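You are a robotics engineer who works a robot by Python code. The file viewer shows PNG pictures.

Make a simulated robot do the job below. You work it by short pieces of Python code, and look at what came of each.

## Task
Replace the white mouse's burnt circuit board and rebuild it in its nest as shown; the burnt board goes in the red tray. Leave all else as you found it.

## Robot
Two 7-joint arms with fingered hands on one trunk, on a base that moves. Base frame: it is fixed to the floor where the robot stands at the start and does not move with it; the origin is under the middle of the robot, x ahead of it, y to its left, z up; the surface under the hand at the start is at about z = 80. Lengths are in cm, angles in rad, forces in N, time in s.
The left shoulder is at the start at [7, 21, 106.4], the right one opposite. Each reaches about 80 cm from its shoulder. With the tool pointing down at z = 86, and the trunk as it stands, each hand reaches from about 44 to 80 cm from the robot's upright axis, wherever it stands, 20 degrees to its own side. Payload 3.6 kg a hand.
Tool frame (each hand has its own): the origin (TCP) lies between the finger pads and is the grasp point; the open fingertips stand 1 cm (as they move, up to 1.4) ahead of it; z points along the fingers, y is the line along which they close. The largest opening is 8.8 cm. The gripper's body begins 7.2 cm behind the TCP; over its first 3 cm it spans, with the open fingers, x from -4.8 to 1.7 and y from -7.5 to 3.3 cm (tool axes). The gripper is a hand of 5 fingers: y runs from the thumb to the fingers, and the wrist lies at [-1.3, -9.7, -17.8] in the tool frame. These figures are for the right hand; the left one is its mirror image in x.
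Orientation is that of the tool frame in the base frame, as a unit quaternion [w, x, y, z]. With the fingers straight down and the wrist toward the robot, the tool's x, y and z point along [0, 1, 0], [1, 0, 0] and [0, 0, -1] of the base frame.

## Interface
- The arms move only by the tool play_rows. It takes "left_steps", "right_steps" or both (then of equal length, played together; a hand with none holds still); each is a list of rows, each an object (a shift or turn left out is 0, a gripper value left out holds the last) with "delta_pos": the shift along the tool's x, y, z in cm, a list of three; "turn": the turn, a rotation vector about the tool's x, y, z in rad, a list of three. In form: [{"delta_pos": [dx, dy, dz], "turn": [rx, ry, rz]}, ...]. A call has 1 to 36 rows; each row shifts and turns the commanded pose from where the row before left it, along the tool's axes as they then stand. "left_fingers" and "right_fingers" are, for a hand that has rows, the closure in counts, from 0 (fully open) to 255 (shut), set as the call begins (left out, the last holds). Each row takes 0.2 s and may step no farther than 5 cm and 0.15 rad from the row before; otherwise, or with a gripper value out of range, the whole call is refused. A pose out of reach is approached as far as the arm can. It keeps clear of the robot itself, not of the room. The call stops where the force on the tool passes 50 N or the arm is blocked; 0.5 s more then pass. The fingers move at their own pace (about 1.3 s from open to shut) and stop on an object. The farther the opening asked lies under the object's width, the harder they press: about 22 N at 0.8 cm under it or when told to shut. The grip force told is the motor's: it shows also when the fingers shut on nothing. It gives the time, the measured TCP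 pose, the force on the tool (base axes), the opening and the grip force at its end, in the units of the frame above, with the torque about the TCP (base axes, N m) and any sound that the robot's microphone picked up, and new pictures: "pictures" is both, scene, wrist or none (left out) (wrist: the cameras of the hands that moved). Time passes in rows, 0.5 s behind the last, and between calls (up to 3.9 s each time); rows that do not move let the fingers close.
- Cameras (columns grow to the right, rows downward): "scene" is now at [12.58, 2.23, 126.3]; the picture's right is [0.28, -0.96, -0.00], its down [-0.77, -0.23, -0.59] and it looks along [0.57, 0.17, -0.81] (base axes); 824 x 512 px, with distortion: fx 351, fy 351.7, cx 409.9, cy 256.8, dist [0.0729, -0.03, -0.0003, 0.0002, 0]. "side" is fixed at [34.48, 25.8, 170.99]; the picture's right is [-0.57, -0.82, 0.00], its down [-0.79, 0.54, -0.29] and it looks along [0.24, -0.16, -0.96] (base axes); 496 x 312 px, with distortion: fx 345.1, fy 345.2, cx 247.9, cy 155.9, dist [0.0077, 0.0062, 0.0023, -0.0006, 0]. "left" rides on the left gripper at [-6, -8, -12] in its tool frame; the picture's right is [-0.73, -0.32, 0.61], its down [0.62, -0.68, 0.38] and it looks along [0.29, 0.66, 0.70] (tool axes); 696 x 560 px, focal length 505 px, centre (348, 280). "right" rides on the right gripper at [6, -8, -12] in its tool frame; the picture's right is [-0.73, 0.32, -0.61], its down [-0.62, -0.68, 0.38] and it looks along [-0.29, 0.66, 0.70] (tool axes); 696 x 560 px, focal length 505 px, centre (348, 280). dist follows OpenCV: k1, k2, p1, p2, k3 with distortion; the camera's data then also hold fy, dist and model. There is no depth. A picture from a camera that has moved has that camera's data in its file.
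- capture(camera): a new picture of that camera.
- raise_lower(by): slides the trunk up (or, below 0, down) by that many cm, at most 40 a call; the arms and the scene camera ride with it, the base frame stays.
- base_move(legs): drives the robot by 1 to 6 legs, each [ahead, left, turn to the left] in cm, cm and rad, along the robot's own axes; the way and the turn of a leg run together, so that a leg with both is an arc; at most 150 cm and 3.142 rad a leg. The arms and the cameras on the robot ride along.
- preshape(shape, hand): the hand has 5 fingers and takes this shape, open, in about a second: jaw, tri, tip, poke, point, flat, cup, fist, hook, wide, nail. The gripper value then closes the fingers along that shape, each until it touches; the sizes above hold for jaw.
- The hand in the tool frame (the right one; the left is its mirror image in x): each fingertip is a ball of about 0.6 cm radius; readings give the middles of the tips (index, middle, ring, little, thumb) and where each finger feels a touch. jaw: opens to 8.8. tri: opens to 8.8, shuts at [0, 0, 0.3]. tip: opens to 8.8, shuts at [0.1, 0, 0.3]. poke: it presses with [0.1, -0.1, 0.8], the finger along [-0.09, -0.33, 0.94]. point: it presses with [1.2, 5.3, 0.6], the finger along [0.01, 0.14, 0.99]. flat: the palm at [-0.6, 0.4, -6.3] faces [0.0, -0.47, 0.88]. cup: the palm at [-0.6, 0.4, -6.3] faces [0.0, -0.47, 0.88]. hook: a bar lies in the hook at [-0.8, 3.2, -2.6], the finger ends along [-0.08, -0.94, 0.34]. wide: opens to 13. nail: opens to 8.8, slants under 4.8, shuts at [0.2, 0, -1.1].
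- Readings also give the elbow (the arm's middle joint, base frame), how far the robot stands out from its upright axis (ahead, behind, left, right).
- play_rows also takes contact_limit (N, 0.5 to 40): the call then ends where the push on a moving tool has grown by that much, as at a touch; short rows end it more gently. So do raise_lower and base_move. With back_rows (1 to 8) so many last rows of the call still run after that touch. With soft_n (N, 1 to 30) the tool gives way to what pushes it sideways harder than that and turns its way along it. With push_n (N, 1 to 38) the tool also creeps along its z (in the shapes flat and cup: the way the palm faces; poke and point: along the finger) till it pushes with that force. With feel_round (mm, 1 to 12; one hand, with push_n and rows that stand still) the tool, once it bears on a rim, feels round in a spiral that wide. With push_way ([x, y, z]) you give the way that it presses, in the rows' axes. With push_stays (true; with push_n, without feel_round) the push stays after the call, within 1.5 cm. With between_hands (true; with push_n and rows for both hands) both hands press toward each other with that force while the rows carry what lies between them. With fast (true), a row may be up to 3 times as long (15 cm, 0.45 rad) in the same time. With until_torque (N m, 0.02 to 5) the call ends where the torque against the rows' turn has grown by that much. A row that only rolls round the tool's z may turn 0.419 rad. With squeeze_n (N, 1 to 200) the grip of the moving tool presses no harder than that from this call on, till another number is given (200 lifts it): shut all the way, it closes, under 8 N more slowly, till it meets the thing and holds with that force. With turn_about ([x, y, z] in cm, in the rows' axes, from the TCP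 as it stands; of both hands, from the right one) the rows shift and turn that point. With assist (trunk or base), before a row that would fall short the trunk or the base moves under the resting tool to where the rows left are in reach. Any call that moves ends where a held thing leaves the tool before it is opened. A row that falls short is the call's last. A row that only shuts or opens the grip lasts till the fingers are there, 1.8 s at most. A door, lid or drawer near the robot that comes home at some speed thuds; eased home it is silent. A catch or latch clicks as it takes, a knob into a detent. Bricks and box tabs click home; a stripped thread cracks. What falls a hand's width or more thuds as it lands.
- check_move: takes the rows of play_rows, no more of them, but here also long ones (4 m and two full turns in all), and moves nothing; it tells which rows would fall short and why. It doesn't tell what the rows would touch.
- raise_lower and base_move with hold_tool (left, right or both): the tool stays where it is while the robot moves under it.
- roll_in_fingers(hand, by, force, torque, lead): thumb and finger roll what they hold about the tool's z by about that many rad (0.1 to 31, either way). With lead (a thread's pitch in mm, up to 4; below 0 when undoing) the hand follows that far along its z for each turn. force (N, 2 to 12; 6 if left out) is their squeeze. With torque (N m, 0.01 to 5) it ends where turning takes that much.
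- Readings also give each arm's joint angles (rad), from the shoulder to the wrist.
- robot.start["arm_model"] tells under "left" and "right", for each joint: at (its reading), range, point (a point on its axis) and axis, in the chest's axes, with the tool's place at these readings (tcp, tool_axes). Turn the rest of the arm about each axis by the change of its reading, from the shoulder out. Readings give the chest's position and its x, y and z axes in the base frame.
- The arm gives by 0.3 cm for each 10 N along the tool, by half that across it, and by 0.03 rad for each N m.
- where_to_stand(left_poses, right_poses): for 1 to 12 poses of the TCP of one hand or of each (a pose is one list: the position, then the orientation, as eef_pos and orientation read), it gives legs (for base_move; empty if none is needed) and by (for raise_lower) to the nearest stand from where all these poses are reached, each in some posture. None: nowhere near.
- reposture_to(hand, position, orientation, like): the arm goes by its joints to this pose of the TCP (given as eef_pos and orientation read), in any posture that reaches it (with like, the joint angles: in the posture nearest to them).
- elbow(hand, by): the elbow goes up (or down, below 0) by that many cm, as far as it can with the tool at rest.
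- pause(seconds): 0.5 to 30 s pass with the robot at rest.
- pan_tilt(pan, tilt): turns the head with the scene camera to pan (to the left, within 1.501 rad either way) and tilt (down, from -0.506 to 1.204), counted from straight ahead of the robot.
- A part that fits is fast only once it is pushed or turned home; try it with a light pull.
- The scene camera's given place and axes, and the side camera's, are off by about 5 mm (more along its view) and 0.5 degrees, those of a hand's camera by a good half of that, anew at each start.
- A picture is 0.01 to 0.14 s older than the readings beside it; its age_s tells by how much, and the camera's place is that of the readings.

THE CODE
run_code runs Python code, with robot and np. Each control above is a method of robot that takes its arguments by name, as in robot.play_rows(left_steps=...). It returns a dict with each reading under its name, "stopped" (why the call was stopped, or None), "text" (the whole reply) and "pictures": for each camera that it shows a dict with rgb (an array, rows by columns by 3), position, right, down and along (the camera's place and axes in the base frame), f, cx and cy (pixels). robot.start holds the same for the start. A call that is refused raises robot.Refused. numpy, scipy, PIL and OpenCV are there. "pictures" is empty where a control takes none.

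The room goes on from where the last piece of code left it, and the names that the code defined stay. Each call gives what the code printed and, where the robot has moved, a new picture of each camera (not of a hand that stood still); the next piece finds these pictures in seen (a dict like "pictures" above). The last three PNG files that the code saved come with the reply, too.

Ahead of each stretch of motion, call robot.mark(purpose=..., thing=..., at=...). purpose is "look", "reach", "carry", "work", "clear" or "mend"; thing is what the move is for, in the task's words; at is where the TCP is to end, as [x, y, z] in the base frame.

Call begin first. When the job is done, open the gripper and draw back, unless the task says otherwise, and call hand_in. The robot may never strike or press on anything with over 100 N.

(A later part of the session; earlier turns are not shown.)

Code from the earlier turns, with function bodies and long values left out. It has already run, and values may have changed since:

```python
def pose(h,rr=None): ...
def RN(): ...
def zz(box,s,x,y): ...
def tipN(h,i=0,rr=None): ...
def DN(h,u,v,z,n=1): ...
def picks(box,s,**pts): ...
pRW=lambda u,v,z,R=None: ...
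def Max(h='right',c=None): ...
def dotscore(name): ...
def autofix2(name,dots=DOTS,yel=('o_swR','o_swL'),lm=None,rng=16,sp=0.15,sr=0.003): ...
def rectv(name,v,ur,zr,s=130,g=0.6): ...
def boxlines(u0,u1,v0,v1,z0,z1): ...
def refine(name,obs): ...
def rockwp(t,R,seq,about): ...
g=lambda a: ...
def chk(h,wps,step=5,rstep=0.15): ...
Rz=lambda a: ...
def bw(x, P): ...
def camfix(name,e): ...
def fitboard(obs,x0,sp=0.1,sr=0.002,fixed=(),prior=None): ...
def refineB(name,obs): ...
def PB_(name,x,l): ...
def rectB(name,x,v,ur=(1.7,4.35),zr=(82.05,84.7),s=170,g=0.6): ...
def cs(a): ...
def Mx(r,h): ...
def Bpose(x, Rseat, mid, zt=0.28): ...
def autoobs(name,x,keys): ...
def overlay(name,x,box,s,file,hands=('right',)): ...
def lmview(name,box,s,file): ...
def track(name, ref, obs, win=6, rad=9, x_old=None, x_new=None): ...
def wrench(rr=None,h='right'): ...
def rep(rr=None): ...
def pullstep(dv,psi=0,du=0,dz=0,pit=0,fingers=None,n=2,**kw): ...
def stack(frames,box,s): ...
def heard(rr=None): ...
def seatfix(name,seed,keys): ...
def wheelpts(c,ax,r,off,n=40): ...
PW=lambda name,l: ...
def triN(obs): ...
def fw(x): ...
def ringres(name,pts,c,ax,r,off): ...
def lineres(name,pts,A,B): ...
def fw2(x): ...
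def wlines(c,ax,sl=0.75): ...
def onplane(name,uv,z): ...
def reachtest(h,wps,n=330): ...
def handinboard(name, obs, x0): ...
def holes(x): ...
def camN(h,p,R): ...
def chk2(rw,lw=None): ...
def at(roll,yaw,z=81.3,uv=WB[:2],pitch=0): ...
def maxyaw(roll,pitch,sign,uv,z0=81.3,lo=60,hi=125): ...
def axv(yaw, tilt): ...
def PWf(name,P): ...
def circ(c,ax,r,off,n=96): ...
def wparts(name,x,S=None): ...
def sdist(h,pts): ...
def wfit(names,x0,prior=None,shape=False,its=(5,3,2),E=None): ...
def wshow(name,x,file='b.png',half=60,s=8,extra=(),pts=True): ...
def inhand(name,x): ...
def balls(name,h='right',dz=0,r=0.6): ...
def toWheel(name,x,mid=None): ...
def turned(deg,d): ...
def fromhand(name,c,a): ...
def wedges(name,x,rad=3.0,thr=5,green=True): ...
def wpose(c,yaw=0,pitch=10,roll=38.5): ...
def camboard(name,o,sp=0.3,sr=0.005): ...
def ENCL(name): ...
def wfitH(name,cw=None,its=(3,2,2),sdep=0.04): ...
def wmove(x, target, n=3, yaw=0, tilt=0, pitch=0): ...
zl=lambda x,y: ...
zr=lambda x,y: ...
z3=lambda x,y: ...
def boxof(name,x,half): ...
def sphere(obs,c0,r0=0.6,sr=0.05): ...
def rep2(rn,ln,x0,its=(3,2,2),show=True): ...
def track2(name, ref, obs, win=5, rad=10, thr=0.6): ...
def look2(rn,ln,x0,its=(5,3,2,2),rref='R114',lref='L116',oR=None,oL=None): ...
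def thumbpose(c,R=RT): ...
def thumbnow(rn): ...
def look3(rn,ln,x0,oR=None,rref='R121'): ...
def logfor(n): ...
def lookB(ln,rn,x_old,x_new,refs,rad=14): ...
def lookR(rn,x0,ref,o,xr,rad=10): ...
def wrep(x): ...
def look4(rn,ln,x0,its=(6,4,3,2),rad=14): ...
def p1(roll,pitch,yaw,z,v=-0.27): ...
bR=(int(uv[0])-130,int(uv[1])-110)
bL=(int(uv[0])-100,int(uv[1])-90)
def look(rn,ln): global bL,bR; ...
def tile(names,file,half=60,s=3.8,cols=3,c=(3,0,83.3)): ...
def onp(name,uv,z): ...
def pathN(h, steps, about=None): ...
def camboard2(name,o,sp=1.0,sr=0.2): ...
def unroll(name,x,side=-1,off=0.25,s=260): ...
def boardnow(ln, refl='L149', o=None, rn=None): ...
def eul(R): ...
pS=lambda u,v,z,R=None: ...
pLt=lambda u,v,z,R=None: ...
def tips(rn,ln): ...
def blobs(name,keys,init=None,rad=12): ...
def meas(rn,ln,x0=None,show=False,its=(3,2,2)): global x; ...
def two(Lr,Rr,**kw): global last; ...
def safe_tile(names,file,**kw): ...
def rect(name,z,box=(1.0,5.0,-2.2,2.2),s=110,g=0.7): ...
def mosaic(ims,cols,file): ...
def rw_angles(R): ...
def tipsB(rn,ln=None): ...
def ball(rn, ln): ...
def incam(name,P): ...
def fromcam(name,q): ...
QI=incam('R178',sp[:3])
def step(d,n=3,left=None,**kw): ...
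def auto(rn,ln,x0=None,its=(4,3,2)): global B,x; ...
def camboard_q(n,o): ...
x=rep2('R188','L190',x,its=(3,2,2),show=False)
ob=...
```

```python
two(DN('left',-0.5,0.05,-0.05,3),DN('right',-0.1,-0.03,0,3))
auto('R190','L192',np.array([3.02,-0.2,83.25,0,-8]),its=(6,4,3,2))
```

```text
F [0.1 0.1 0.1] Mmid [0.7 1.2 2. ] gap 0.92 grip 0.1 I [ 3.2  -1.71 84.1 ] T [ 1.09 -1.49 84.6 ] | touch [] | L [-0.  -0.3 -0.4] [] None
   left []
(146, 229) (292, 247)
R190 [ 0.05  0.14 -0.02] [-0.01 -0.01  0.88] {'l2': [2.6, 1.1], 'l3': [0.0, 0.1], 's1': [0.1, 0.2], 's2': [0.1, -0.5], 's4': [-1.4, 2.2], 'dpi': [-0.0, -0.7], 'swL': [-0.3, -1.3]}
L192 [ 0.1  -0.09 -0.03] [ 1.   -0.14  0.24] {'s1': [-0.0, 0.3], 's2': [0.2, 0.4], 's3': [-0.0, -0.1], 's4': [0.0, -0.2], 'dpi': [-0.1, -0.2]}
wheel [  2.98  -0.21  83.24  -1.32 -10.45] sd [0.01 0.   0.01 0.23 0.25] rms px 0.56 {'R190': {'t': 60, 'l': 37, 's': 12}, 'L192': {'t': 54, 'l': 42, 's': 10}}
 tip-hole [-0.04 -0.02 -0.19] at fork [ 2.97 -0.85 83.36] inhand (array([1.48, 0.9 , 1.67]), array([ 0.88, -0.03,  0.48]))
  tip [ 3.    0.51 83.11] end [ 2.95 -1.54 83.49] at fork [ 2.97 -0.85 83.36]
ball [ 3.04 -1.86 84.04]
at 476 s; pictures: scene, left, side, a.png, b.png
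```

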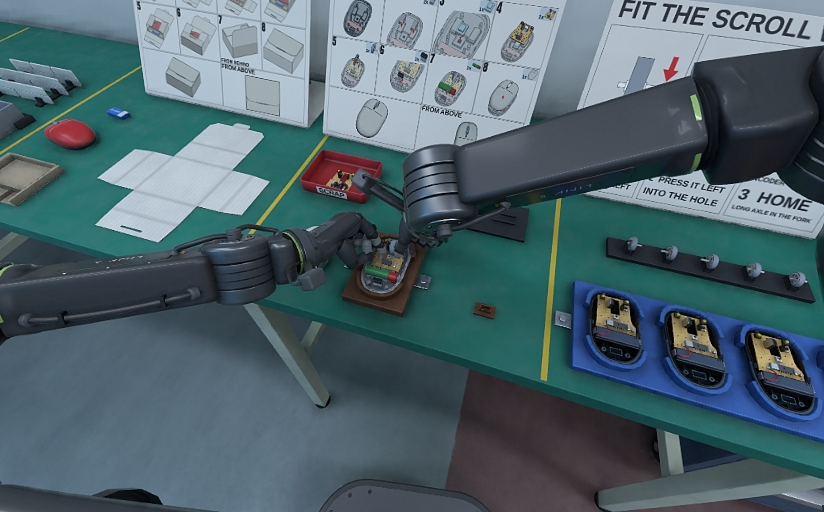

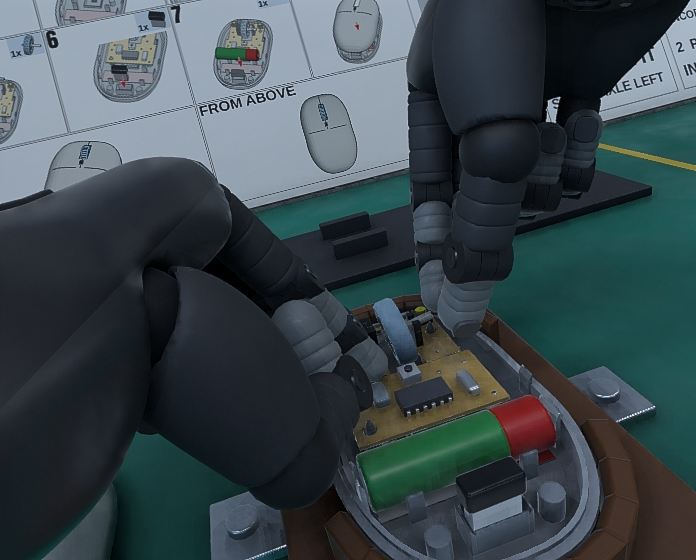

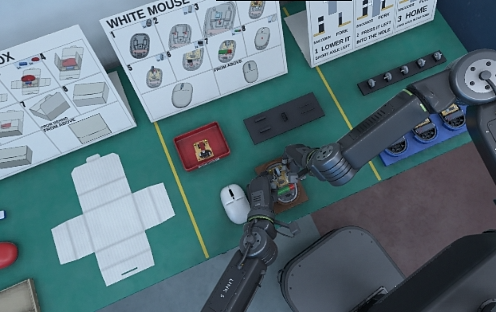

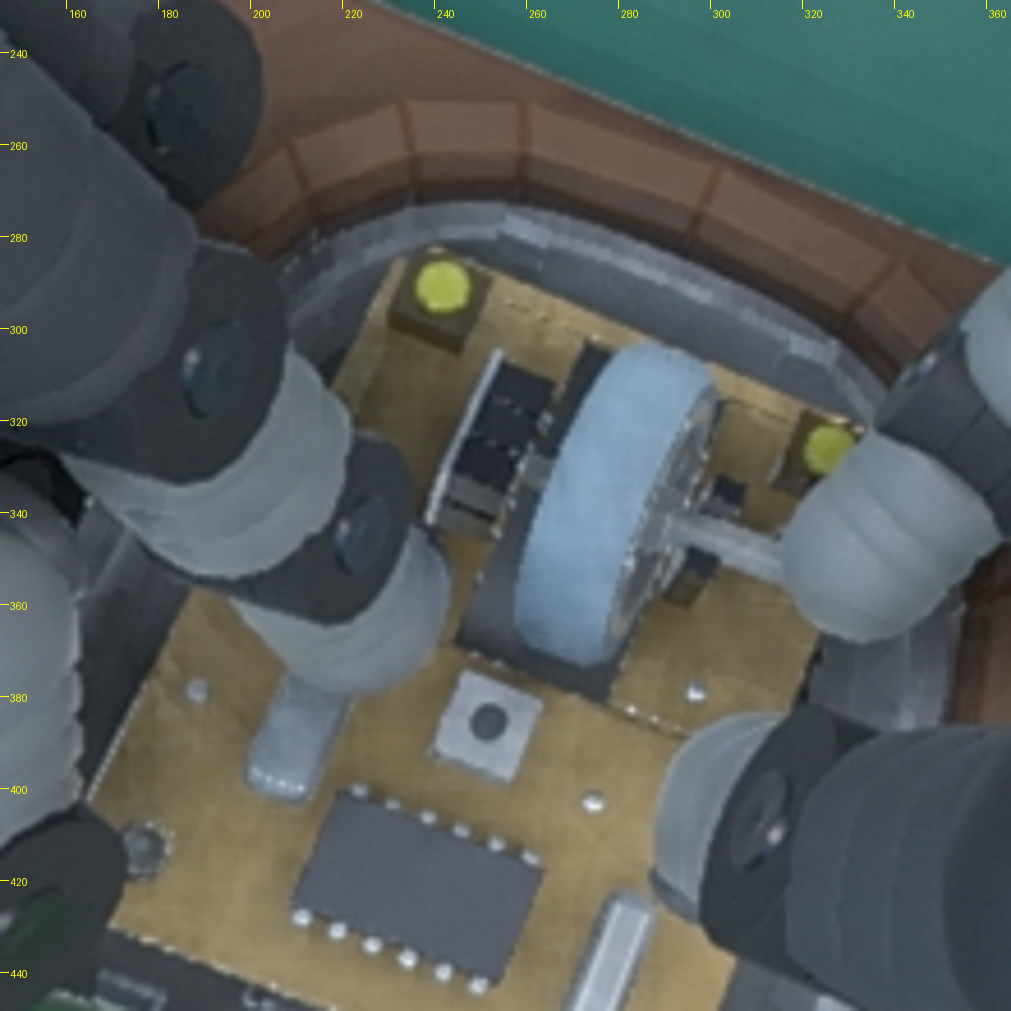

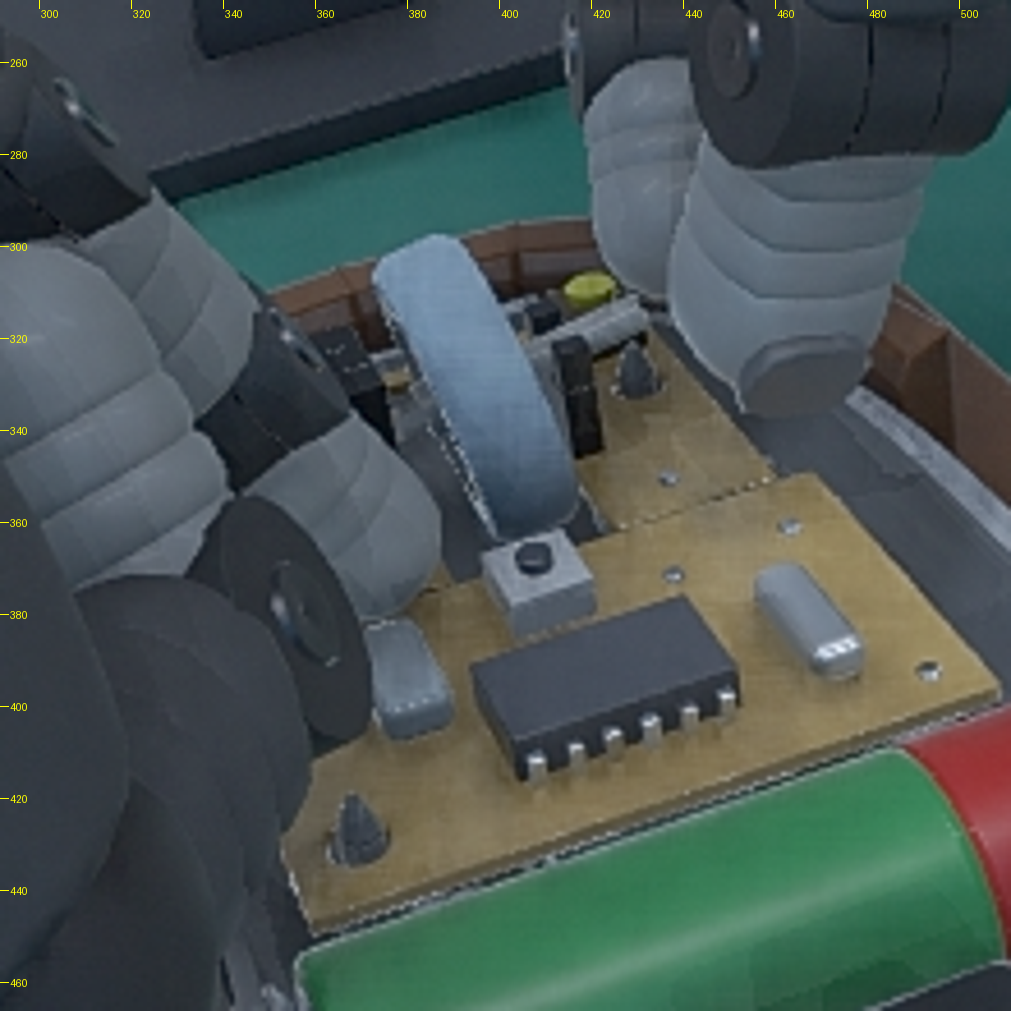

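```python
step((-0.03,0.05,-0.13),4)
auto('R191','L193',np.array([3.0,-0.2,83.3,-1,-3]),its=(6,4,3,2))
```

```text
F [ 0.2 -0.3  0.6] Mmid [-3.2  0.4 -2. ] gap 0.92 grip 0.1 I [ 3.22 -1.72 83.85] T [ 1.11 -1.51 84.35] | touch [] | L [ 0.6 -0.4  0.3] [] None
(149, 229) (292, 246)
R191 [ 0.08  0.13 -0.03] [-0.02 -0.06  0.49] {'l2': [3.7, -0.1], 'l3': [0.0, 0.8], 's1': [-0.1, 0.8], 's2': [0.0, -0.0], 'dpi': [-0.1, -0.3], 'swL': [-0.1, -0.4]}
L193 [ 0.08  0.01 -0.07] [ 0.52 -0.18  0.01] {'s1': [-0.0, 0.1], 's2': [0.1, 0.5], 's3': [-0.0, -0.0], 's4': [0.0, -0.2], 'dpi': [-0.1, -0.2]}
wheel [ 3.02 -0.18 83.36 -2.63  0.53] sd [0.   0.   0.01 0.14 0.15] rms px 0.48 {'R191': {'t': 79, 'l': 35, 's': 22}, 'L193': {'t': 77, 'l': 30, 's': 1}}
 tip-hole [0.02 0.03 0.07] at fork [ 2.99 -0.85 83.35] inhand (array([1.56, 0.83, 1.39]), array([ 0.95, -0.06,  0.3 ]))
  tip [ 3.05  0.55 83.37] end [ 2.96 -1.53 83.35] at fork [ 2.99 -0.85 83.35]
ball [ 3.07 -1.82 83.85]
at 478 s; pictures: scene, side, a.png, b.png
```

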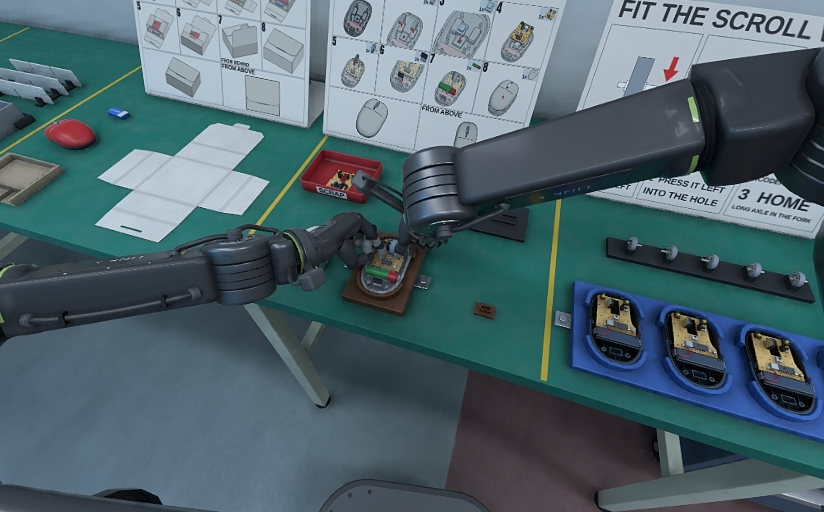

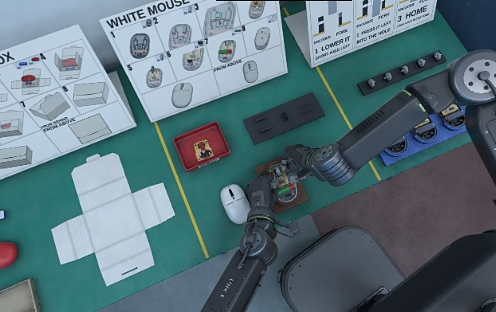

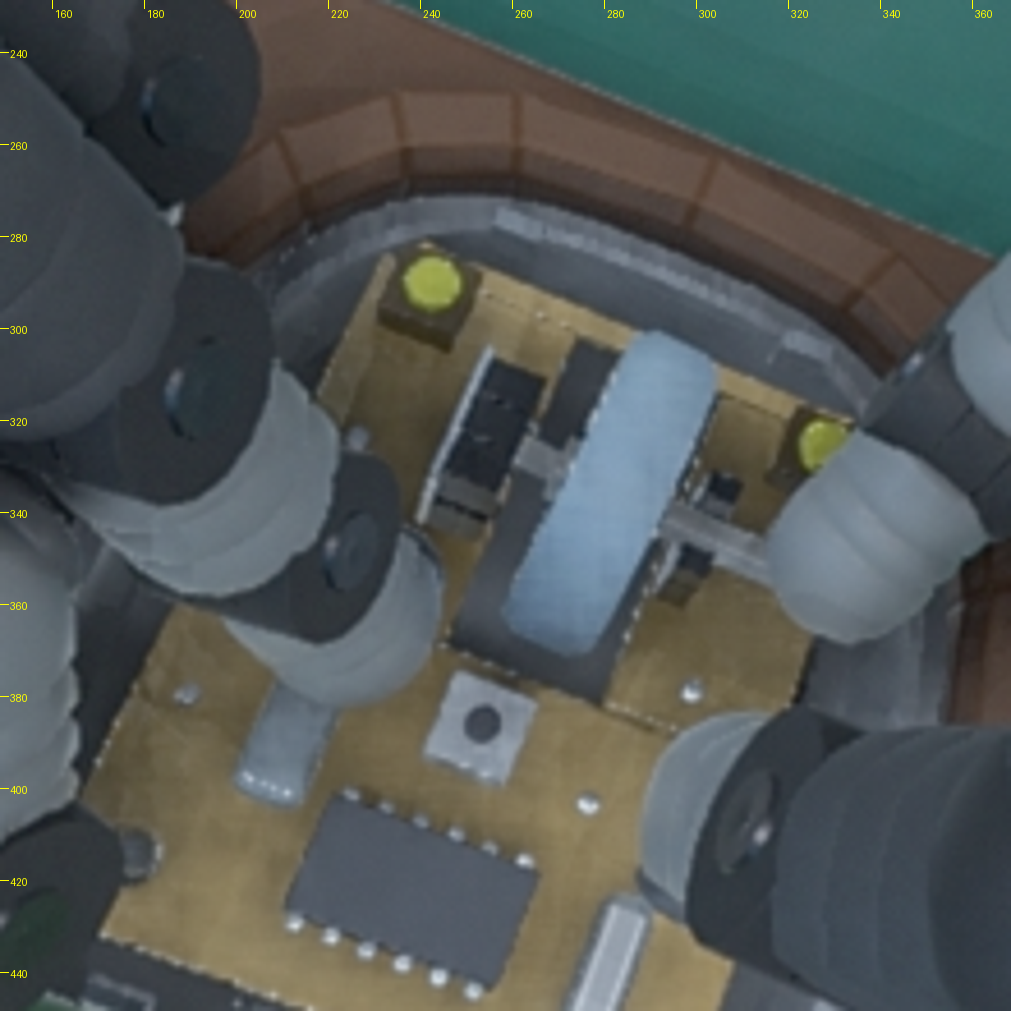

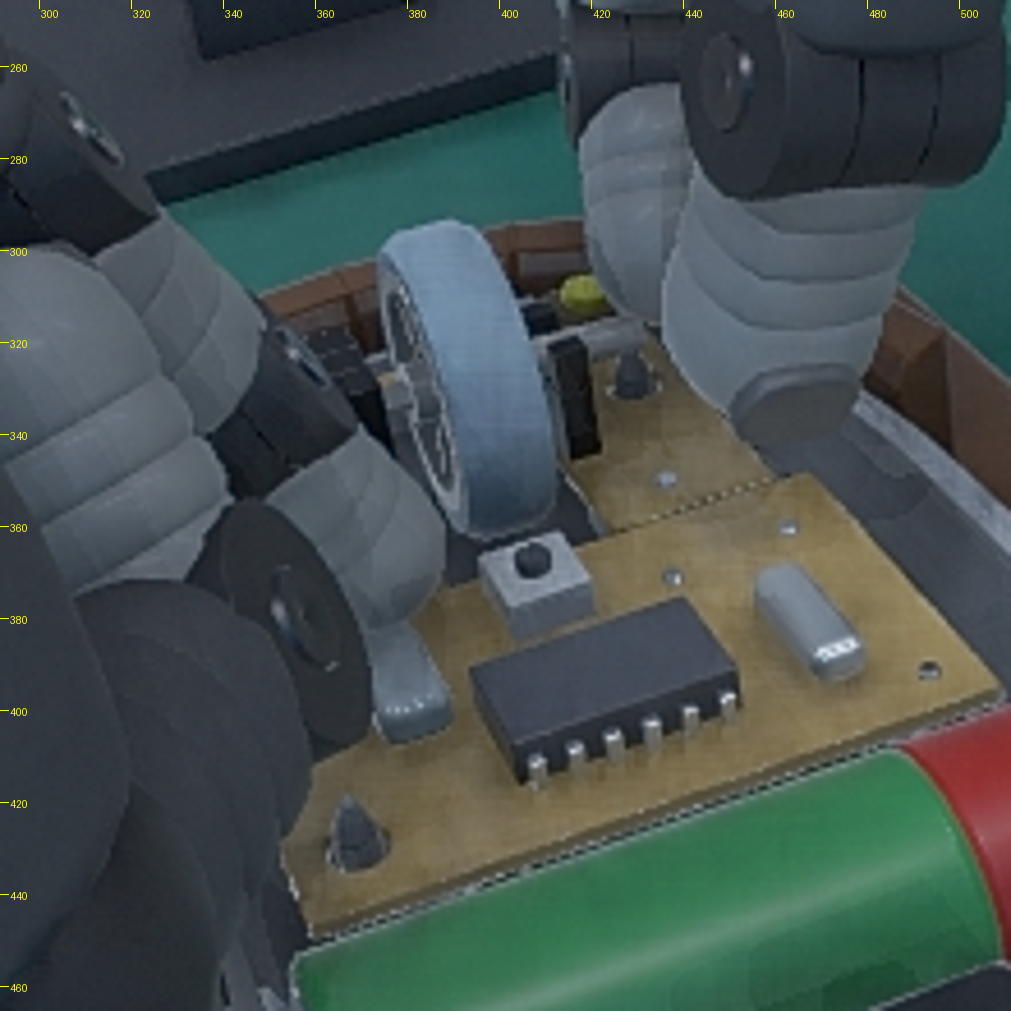

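```python
step((-0.04,0.17,-0.02),4)
auto('R192','L194',np.array([3.02,-0.08,83.35,-1,0]),its=(6,4,3,2))
```

```text
F [-0.  -0.3  1.3] Mmid [-2.1 -0.4  1. ] gap 0.92 grip 0.1 I [ 3.32 -1.53 83.93] T [ 1.21 -1.32 84.43] | touch [(0, [-0.12, 0.31, -0.52])] | L [0.2 0.4 1.2] [] None
(151, 228) (291, 246)
R192 [ 0.05  0.16 -0.02] [-0.24  0.14  0.54] {'l3': [0.3, 0.4], 's1': [0.2, 1.0], 's2': [-0.0, 0.4], 's4': [-3.8, -2.1], 'dpi': [0.0, -0.3], 'swL': [-0.1, -1.0]}
L194 [ 0.01 -0.07 -0.01] [ 0.87 -0.5   0.1 ] {'s1': [0.0, 0.2], 's2': [-0.1, 0.4], 's3': [-0.0, -0.1], 's4': [0.2, -0.2], 'dpi': [-0.1, -0.2]}
wheel [ 3.01 -0.1  83.36 -2.71  1.68] sd [0.   0.   0.01 0.14 0.17] rms px 0.4 {'R192': {'t': 78, 'l': 29, 's': 12}, 'L194': {'t': 70, 'l': 26, 's': 0}}
 tip-hole [0.01 0.1  0.08] at fork [ 2.97 -0.85 83.34] inhand (array([1.53, 0.8 , 1.27]), array([ 0.96, -0.06,  0.29]))
  tip [ 3.04  0.62 83.38] end [ 2.94 -1.46 83.32] at fork [ 2.97 -0.85 83.34]
ball [ 3.07 -1.68 83.75]
at 479 s; pictures: scene, side, a.png, b.png
```

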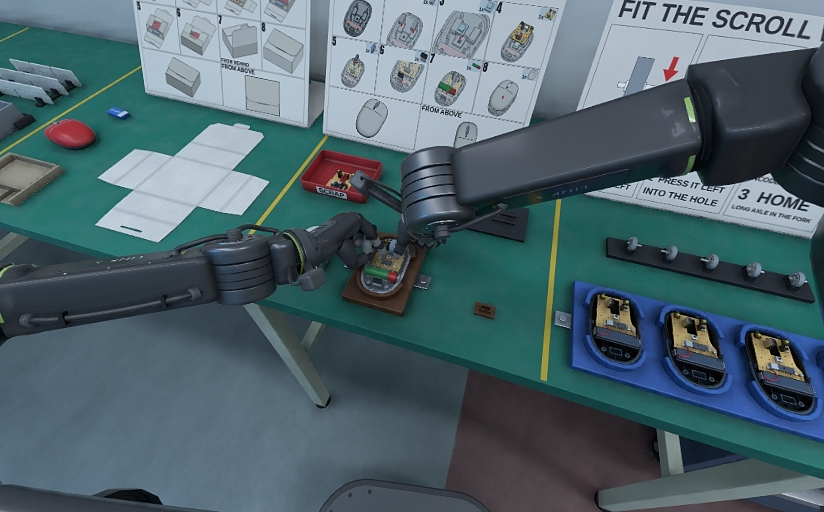

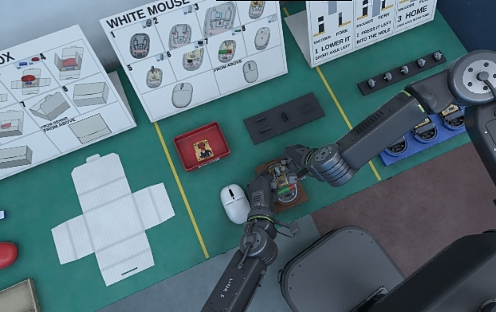

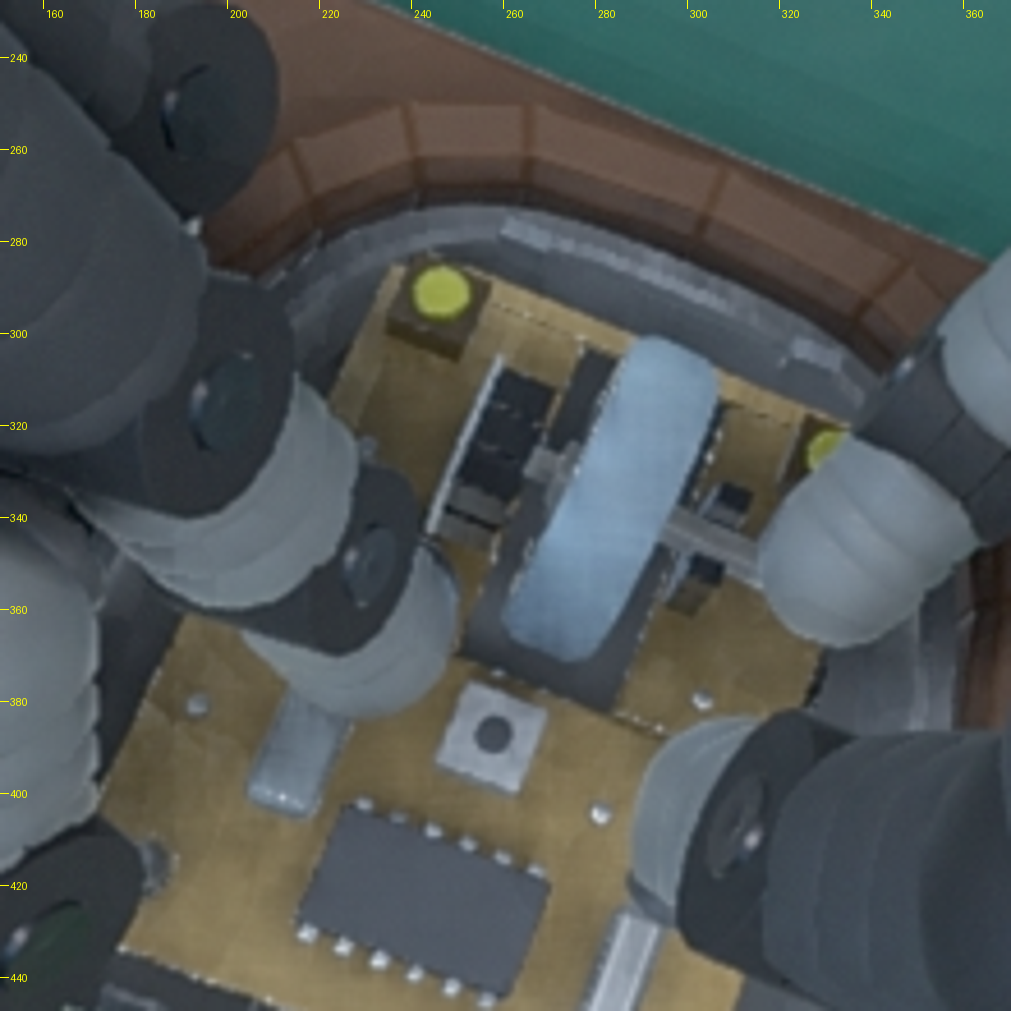

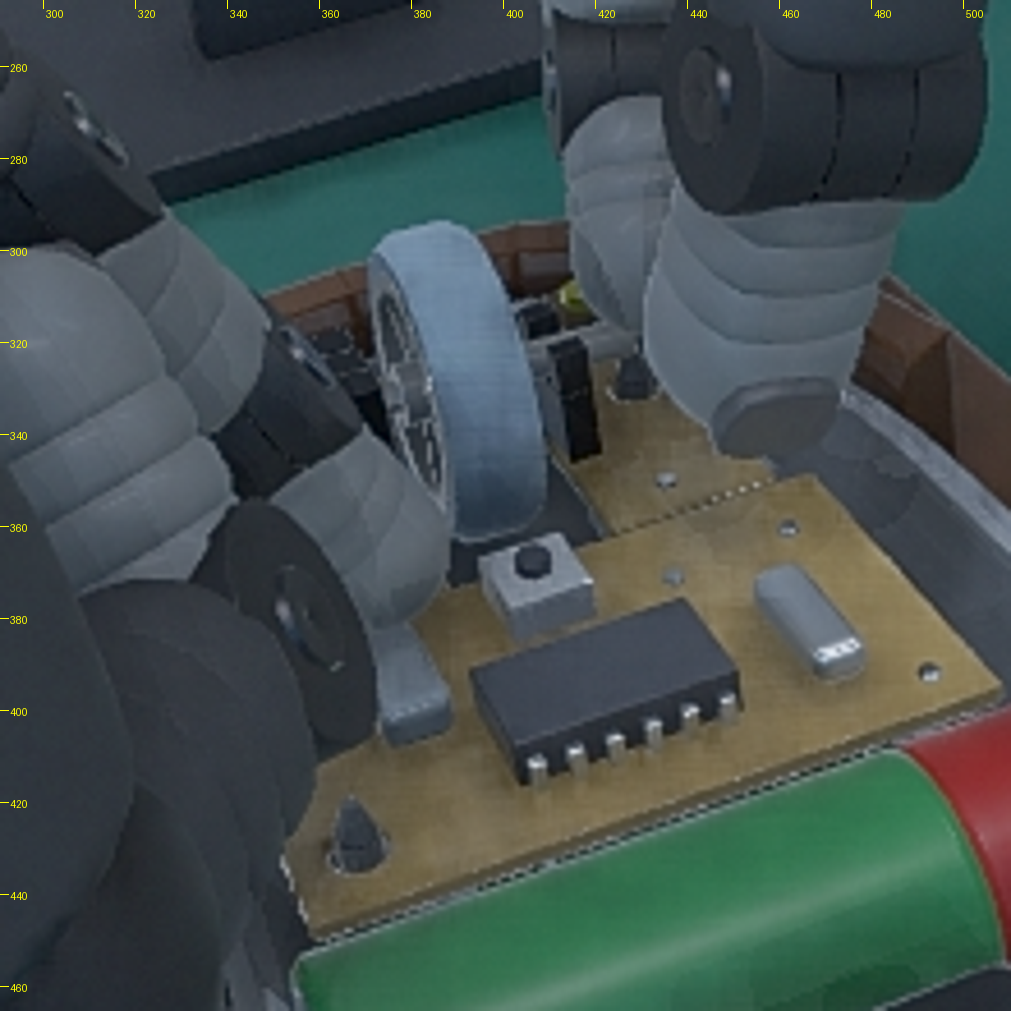

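```python
mosaic([rect(k,83.35,box=(2.2,3.9,-0.6,1.2),s=280) for k in ['R187','R188','R191','R192']],2,'a.png')
```

```text
at 479 s; pictures: a.png
```

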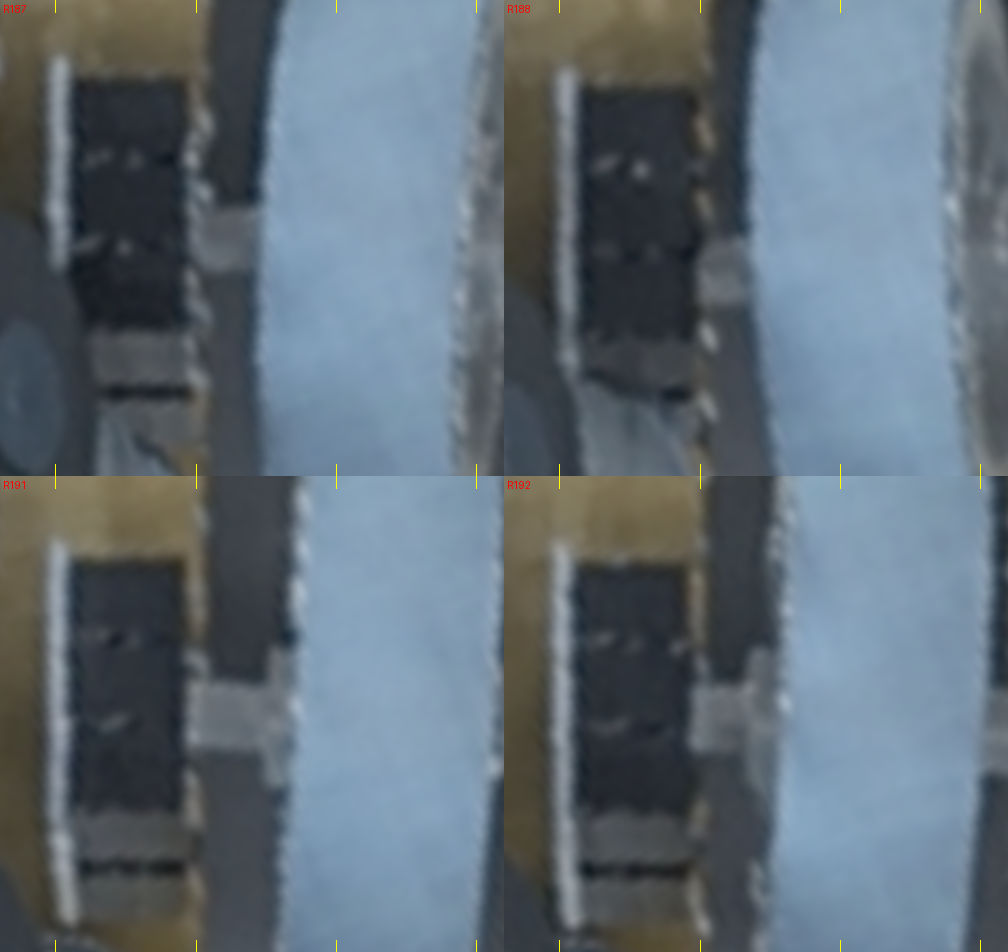

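```python
print([a.round(2) for a in tipsB('R192','L194')],tipN('left').round(2))
robot.mark(purpose='work',thing='wheel: press it home into the encoder',at=[float(a) for a in pose('right')[0]+RN()@np.array([-0.03,0.0,-0.4])])
Lr=pathN('left',[((0.15,0.03,0.1),(0,12,0),5)],about=tipN('left'))
Rr=pathN('right',[((0,-0.05,0.12),(0,0,0),1),((-0.03,-0.45,0.0),(0,0,0),2),((-0.04,-0.47,-0.38),(0,0,0),2)])
two(Lr,Rr)
auto('R193','L195',np.array([3.02,-0.1,83.35,-1,0]),its=(4,3,2))
print([a.round(2) for a in tipsB('R193','L195')],tipN('left').round(2))
```

```text
[array([ 3.14, -1.77, 83.83]), array([ 1.02, -1.58, 84.33]), array([ 1.47,  1.06, 83.43])] [ 1.57  1.27 83.2 ]
F [ 0.5 -0.3  0.5] Mmid [-0.8 -1.1  0.1] gap 0.92 grip 0.1 I [ 3.11 -1.99 83.54] T [ 1.   -1.77 84.04] | touch [] | L [-0.2  0.3 -0.3] [] None
   left []
(146, 219) (291, 243)
R193 [0.25 0.11 0.05] [-0.17  0.22  0.48] {'l2': [0.3, -0.2], 'l3': [0.1, 0.9], 's1': [-0.1, 0.7], 's2': [-0.1, 0.0], 'dpi': [0.2, -0.2], 'swL': [-0.2, -0.9], 'swR': [-0.1, 0.0]}
L195 [ 0.08 -0.07 -0.09] [ 0.58  0.   -0.17] {'s1': [-0.2, 0.5], 's2': [0.0, 0.3], 's3': [-0.0, 0.0], 's4': [0.2, -0.4], 'dpi': [0.0, -0.5]}
wheel [ 2.99 -0.15 83.35 -1.36 -0.74] sd [0.01 0.   0.01 0.15 0.15] rms px 0.48 {'R193': {'t': 77, 'l': 49, 's': 17}, 'L195': {'t': 74, 'l': 34, 's': 2}}
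 tip-hole [-0.03  0.05  0.04] at fork [ 2.97 -0.85 83.36] inhand (array([1.95, 0.73, 1.17]), array([ 0.94, -0.08,  0.33]))
  tip [ 3.    0.58 83.34] end [ 2.95 -1.51 83.37] at fork [ 2.97 -0.85 83.36]
ball [ 3.02 -2.1  83.49]
[array([ 3.08, -2.19, 83.58]), array([ 0.97, -2.  , 84.09]), array([ 1.65,  1.12, 83.57])] [ 1.77  1.37 83.3 ]
at 481 s; pictures: scene, right, left, side, a.png, b.png
```

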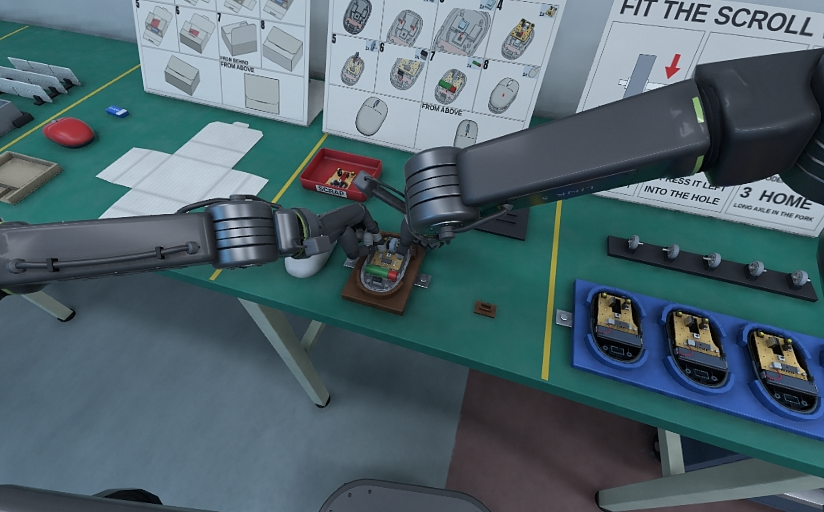

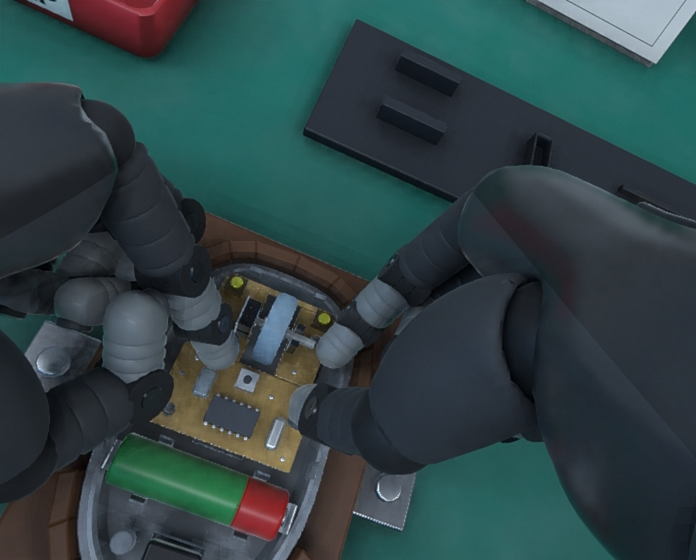

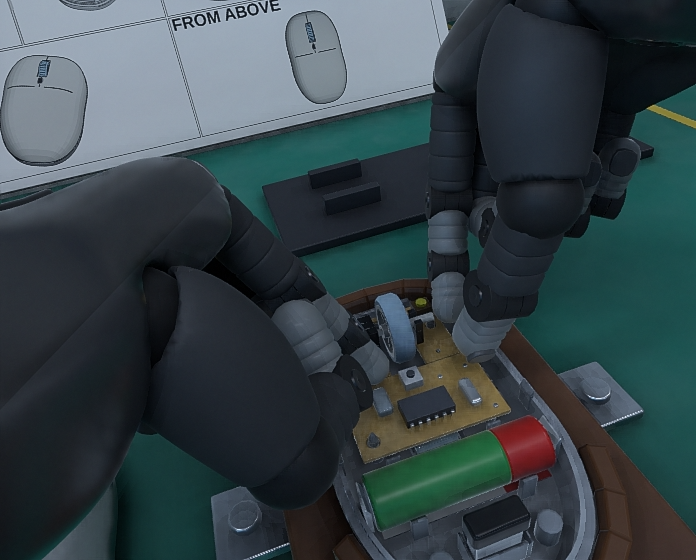

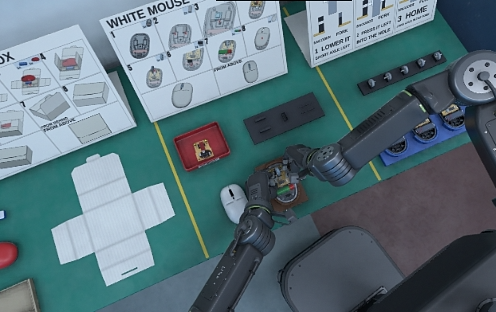

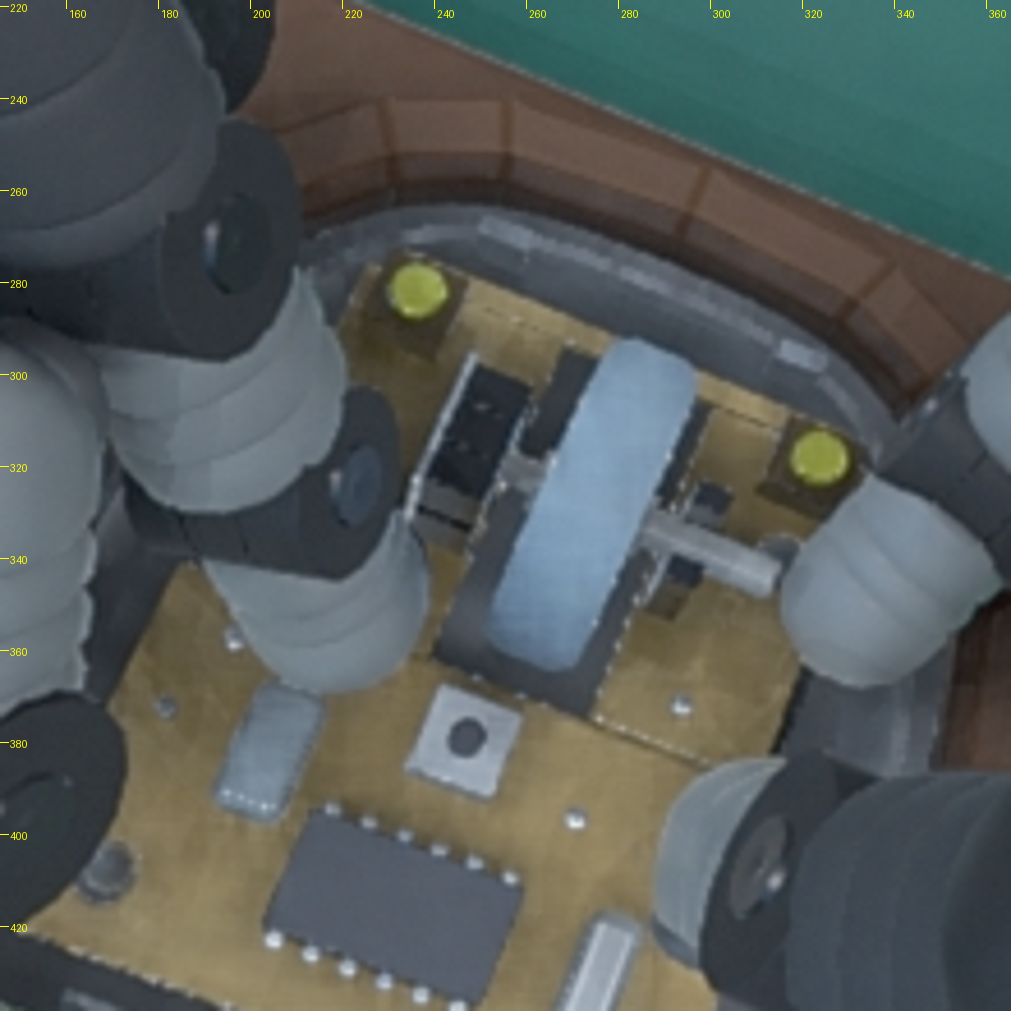

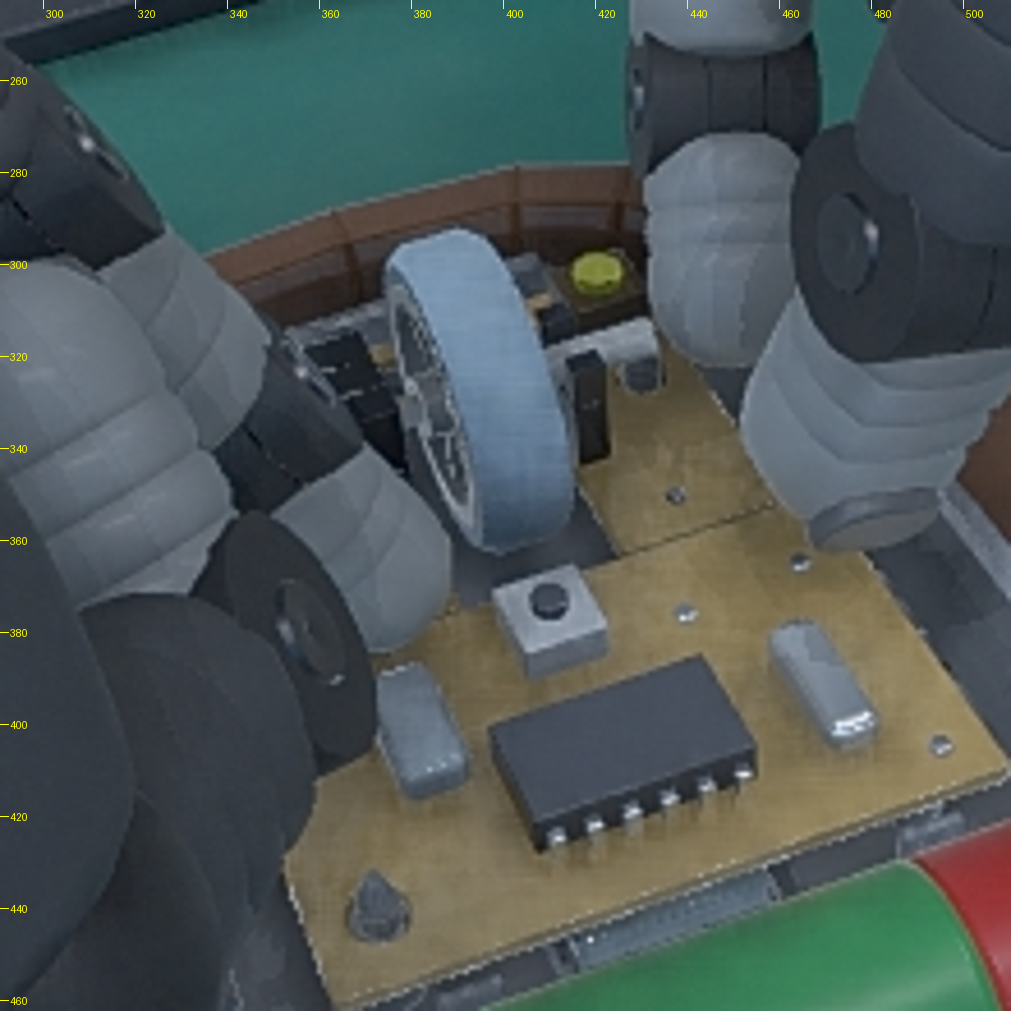

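```python
step([(-0.02,0.15,-0.08),(-0.01,0.45,-0.09)],3)
auto('R194','L196',np.array([3.02,-0.02,83.35,-1,0]),its=(5,3,2))
```

```text
F [-1.1 -1.5  0.5] Mmid [-0.6 -0.5  0.7] gap 0.92 grip 0.1 I [ 2.83 -1.53 83.4 ] T [ 0.82 -1.28 83.99] | touch [(0, [-0.02, 0.42, -0.14])] | L [ 0.4 -0.2 -0.9] [] None
(158, 217) (291, 243)
R194 [0.24 0.07 0.08] [-0.07 -0.06 -0.26] {'l2': [0.4, -0.0], 'l3': [-0.0, 1.1], 's1': [-0.2, 0.2], 's2': [-0.2, 0.0], 'dpi': [0.1, -0.4], 'swL': [0.0, -0.5]}
L196 [-0.02  0.05 -0.07] [ 0.11 -0.52 -0.27] {'s1': [-0.0, 0.1], 's2': [-0.2, 0.8], 's3': [-0.1, 0.0], 's4': [3.5, -2.1], 'dpi': [0.0, -0.1]}
wheel [ 2.99 -0.05 83.38 -1.92  1.05] sd [0.   0.   0.01 0.12 0.14] rms px 0.35 {'R194': {'t': 79, 'l': 37, 's': 10}, 'L196': {'t': 68, 'l': 23, 's': 1}}
 tip-hole [-0.02  0.16  0.09] at fork [ 2.97 -0.85 83.36] inhand (array([1.84, 0.83, 0.98]), array([ 0.95, -0.09,  0.3 ]))
  tip [ 3.02  0.68 83.39] end [ 2.95 -1.4  83.35] at fork [ 2.97 -0.85 83.36]
ball [ 2.89 -1.82 83.41]
at 482 s; pictures: scene, right, side, a.png, b.png
```

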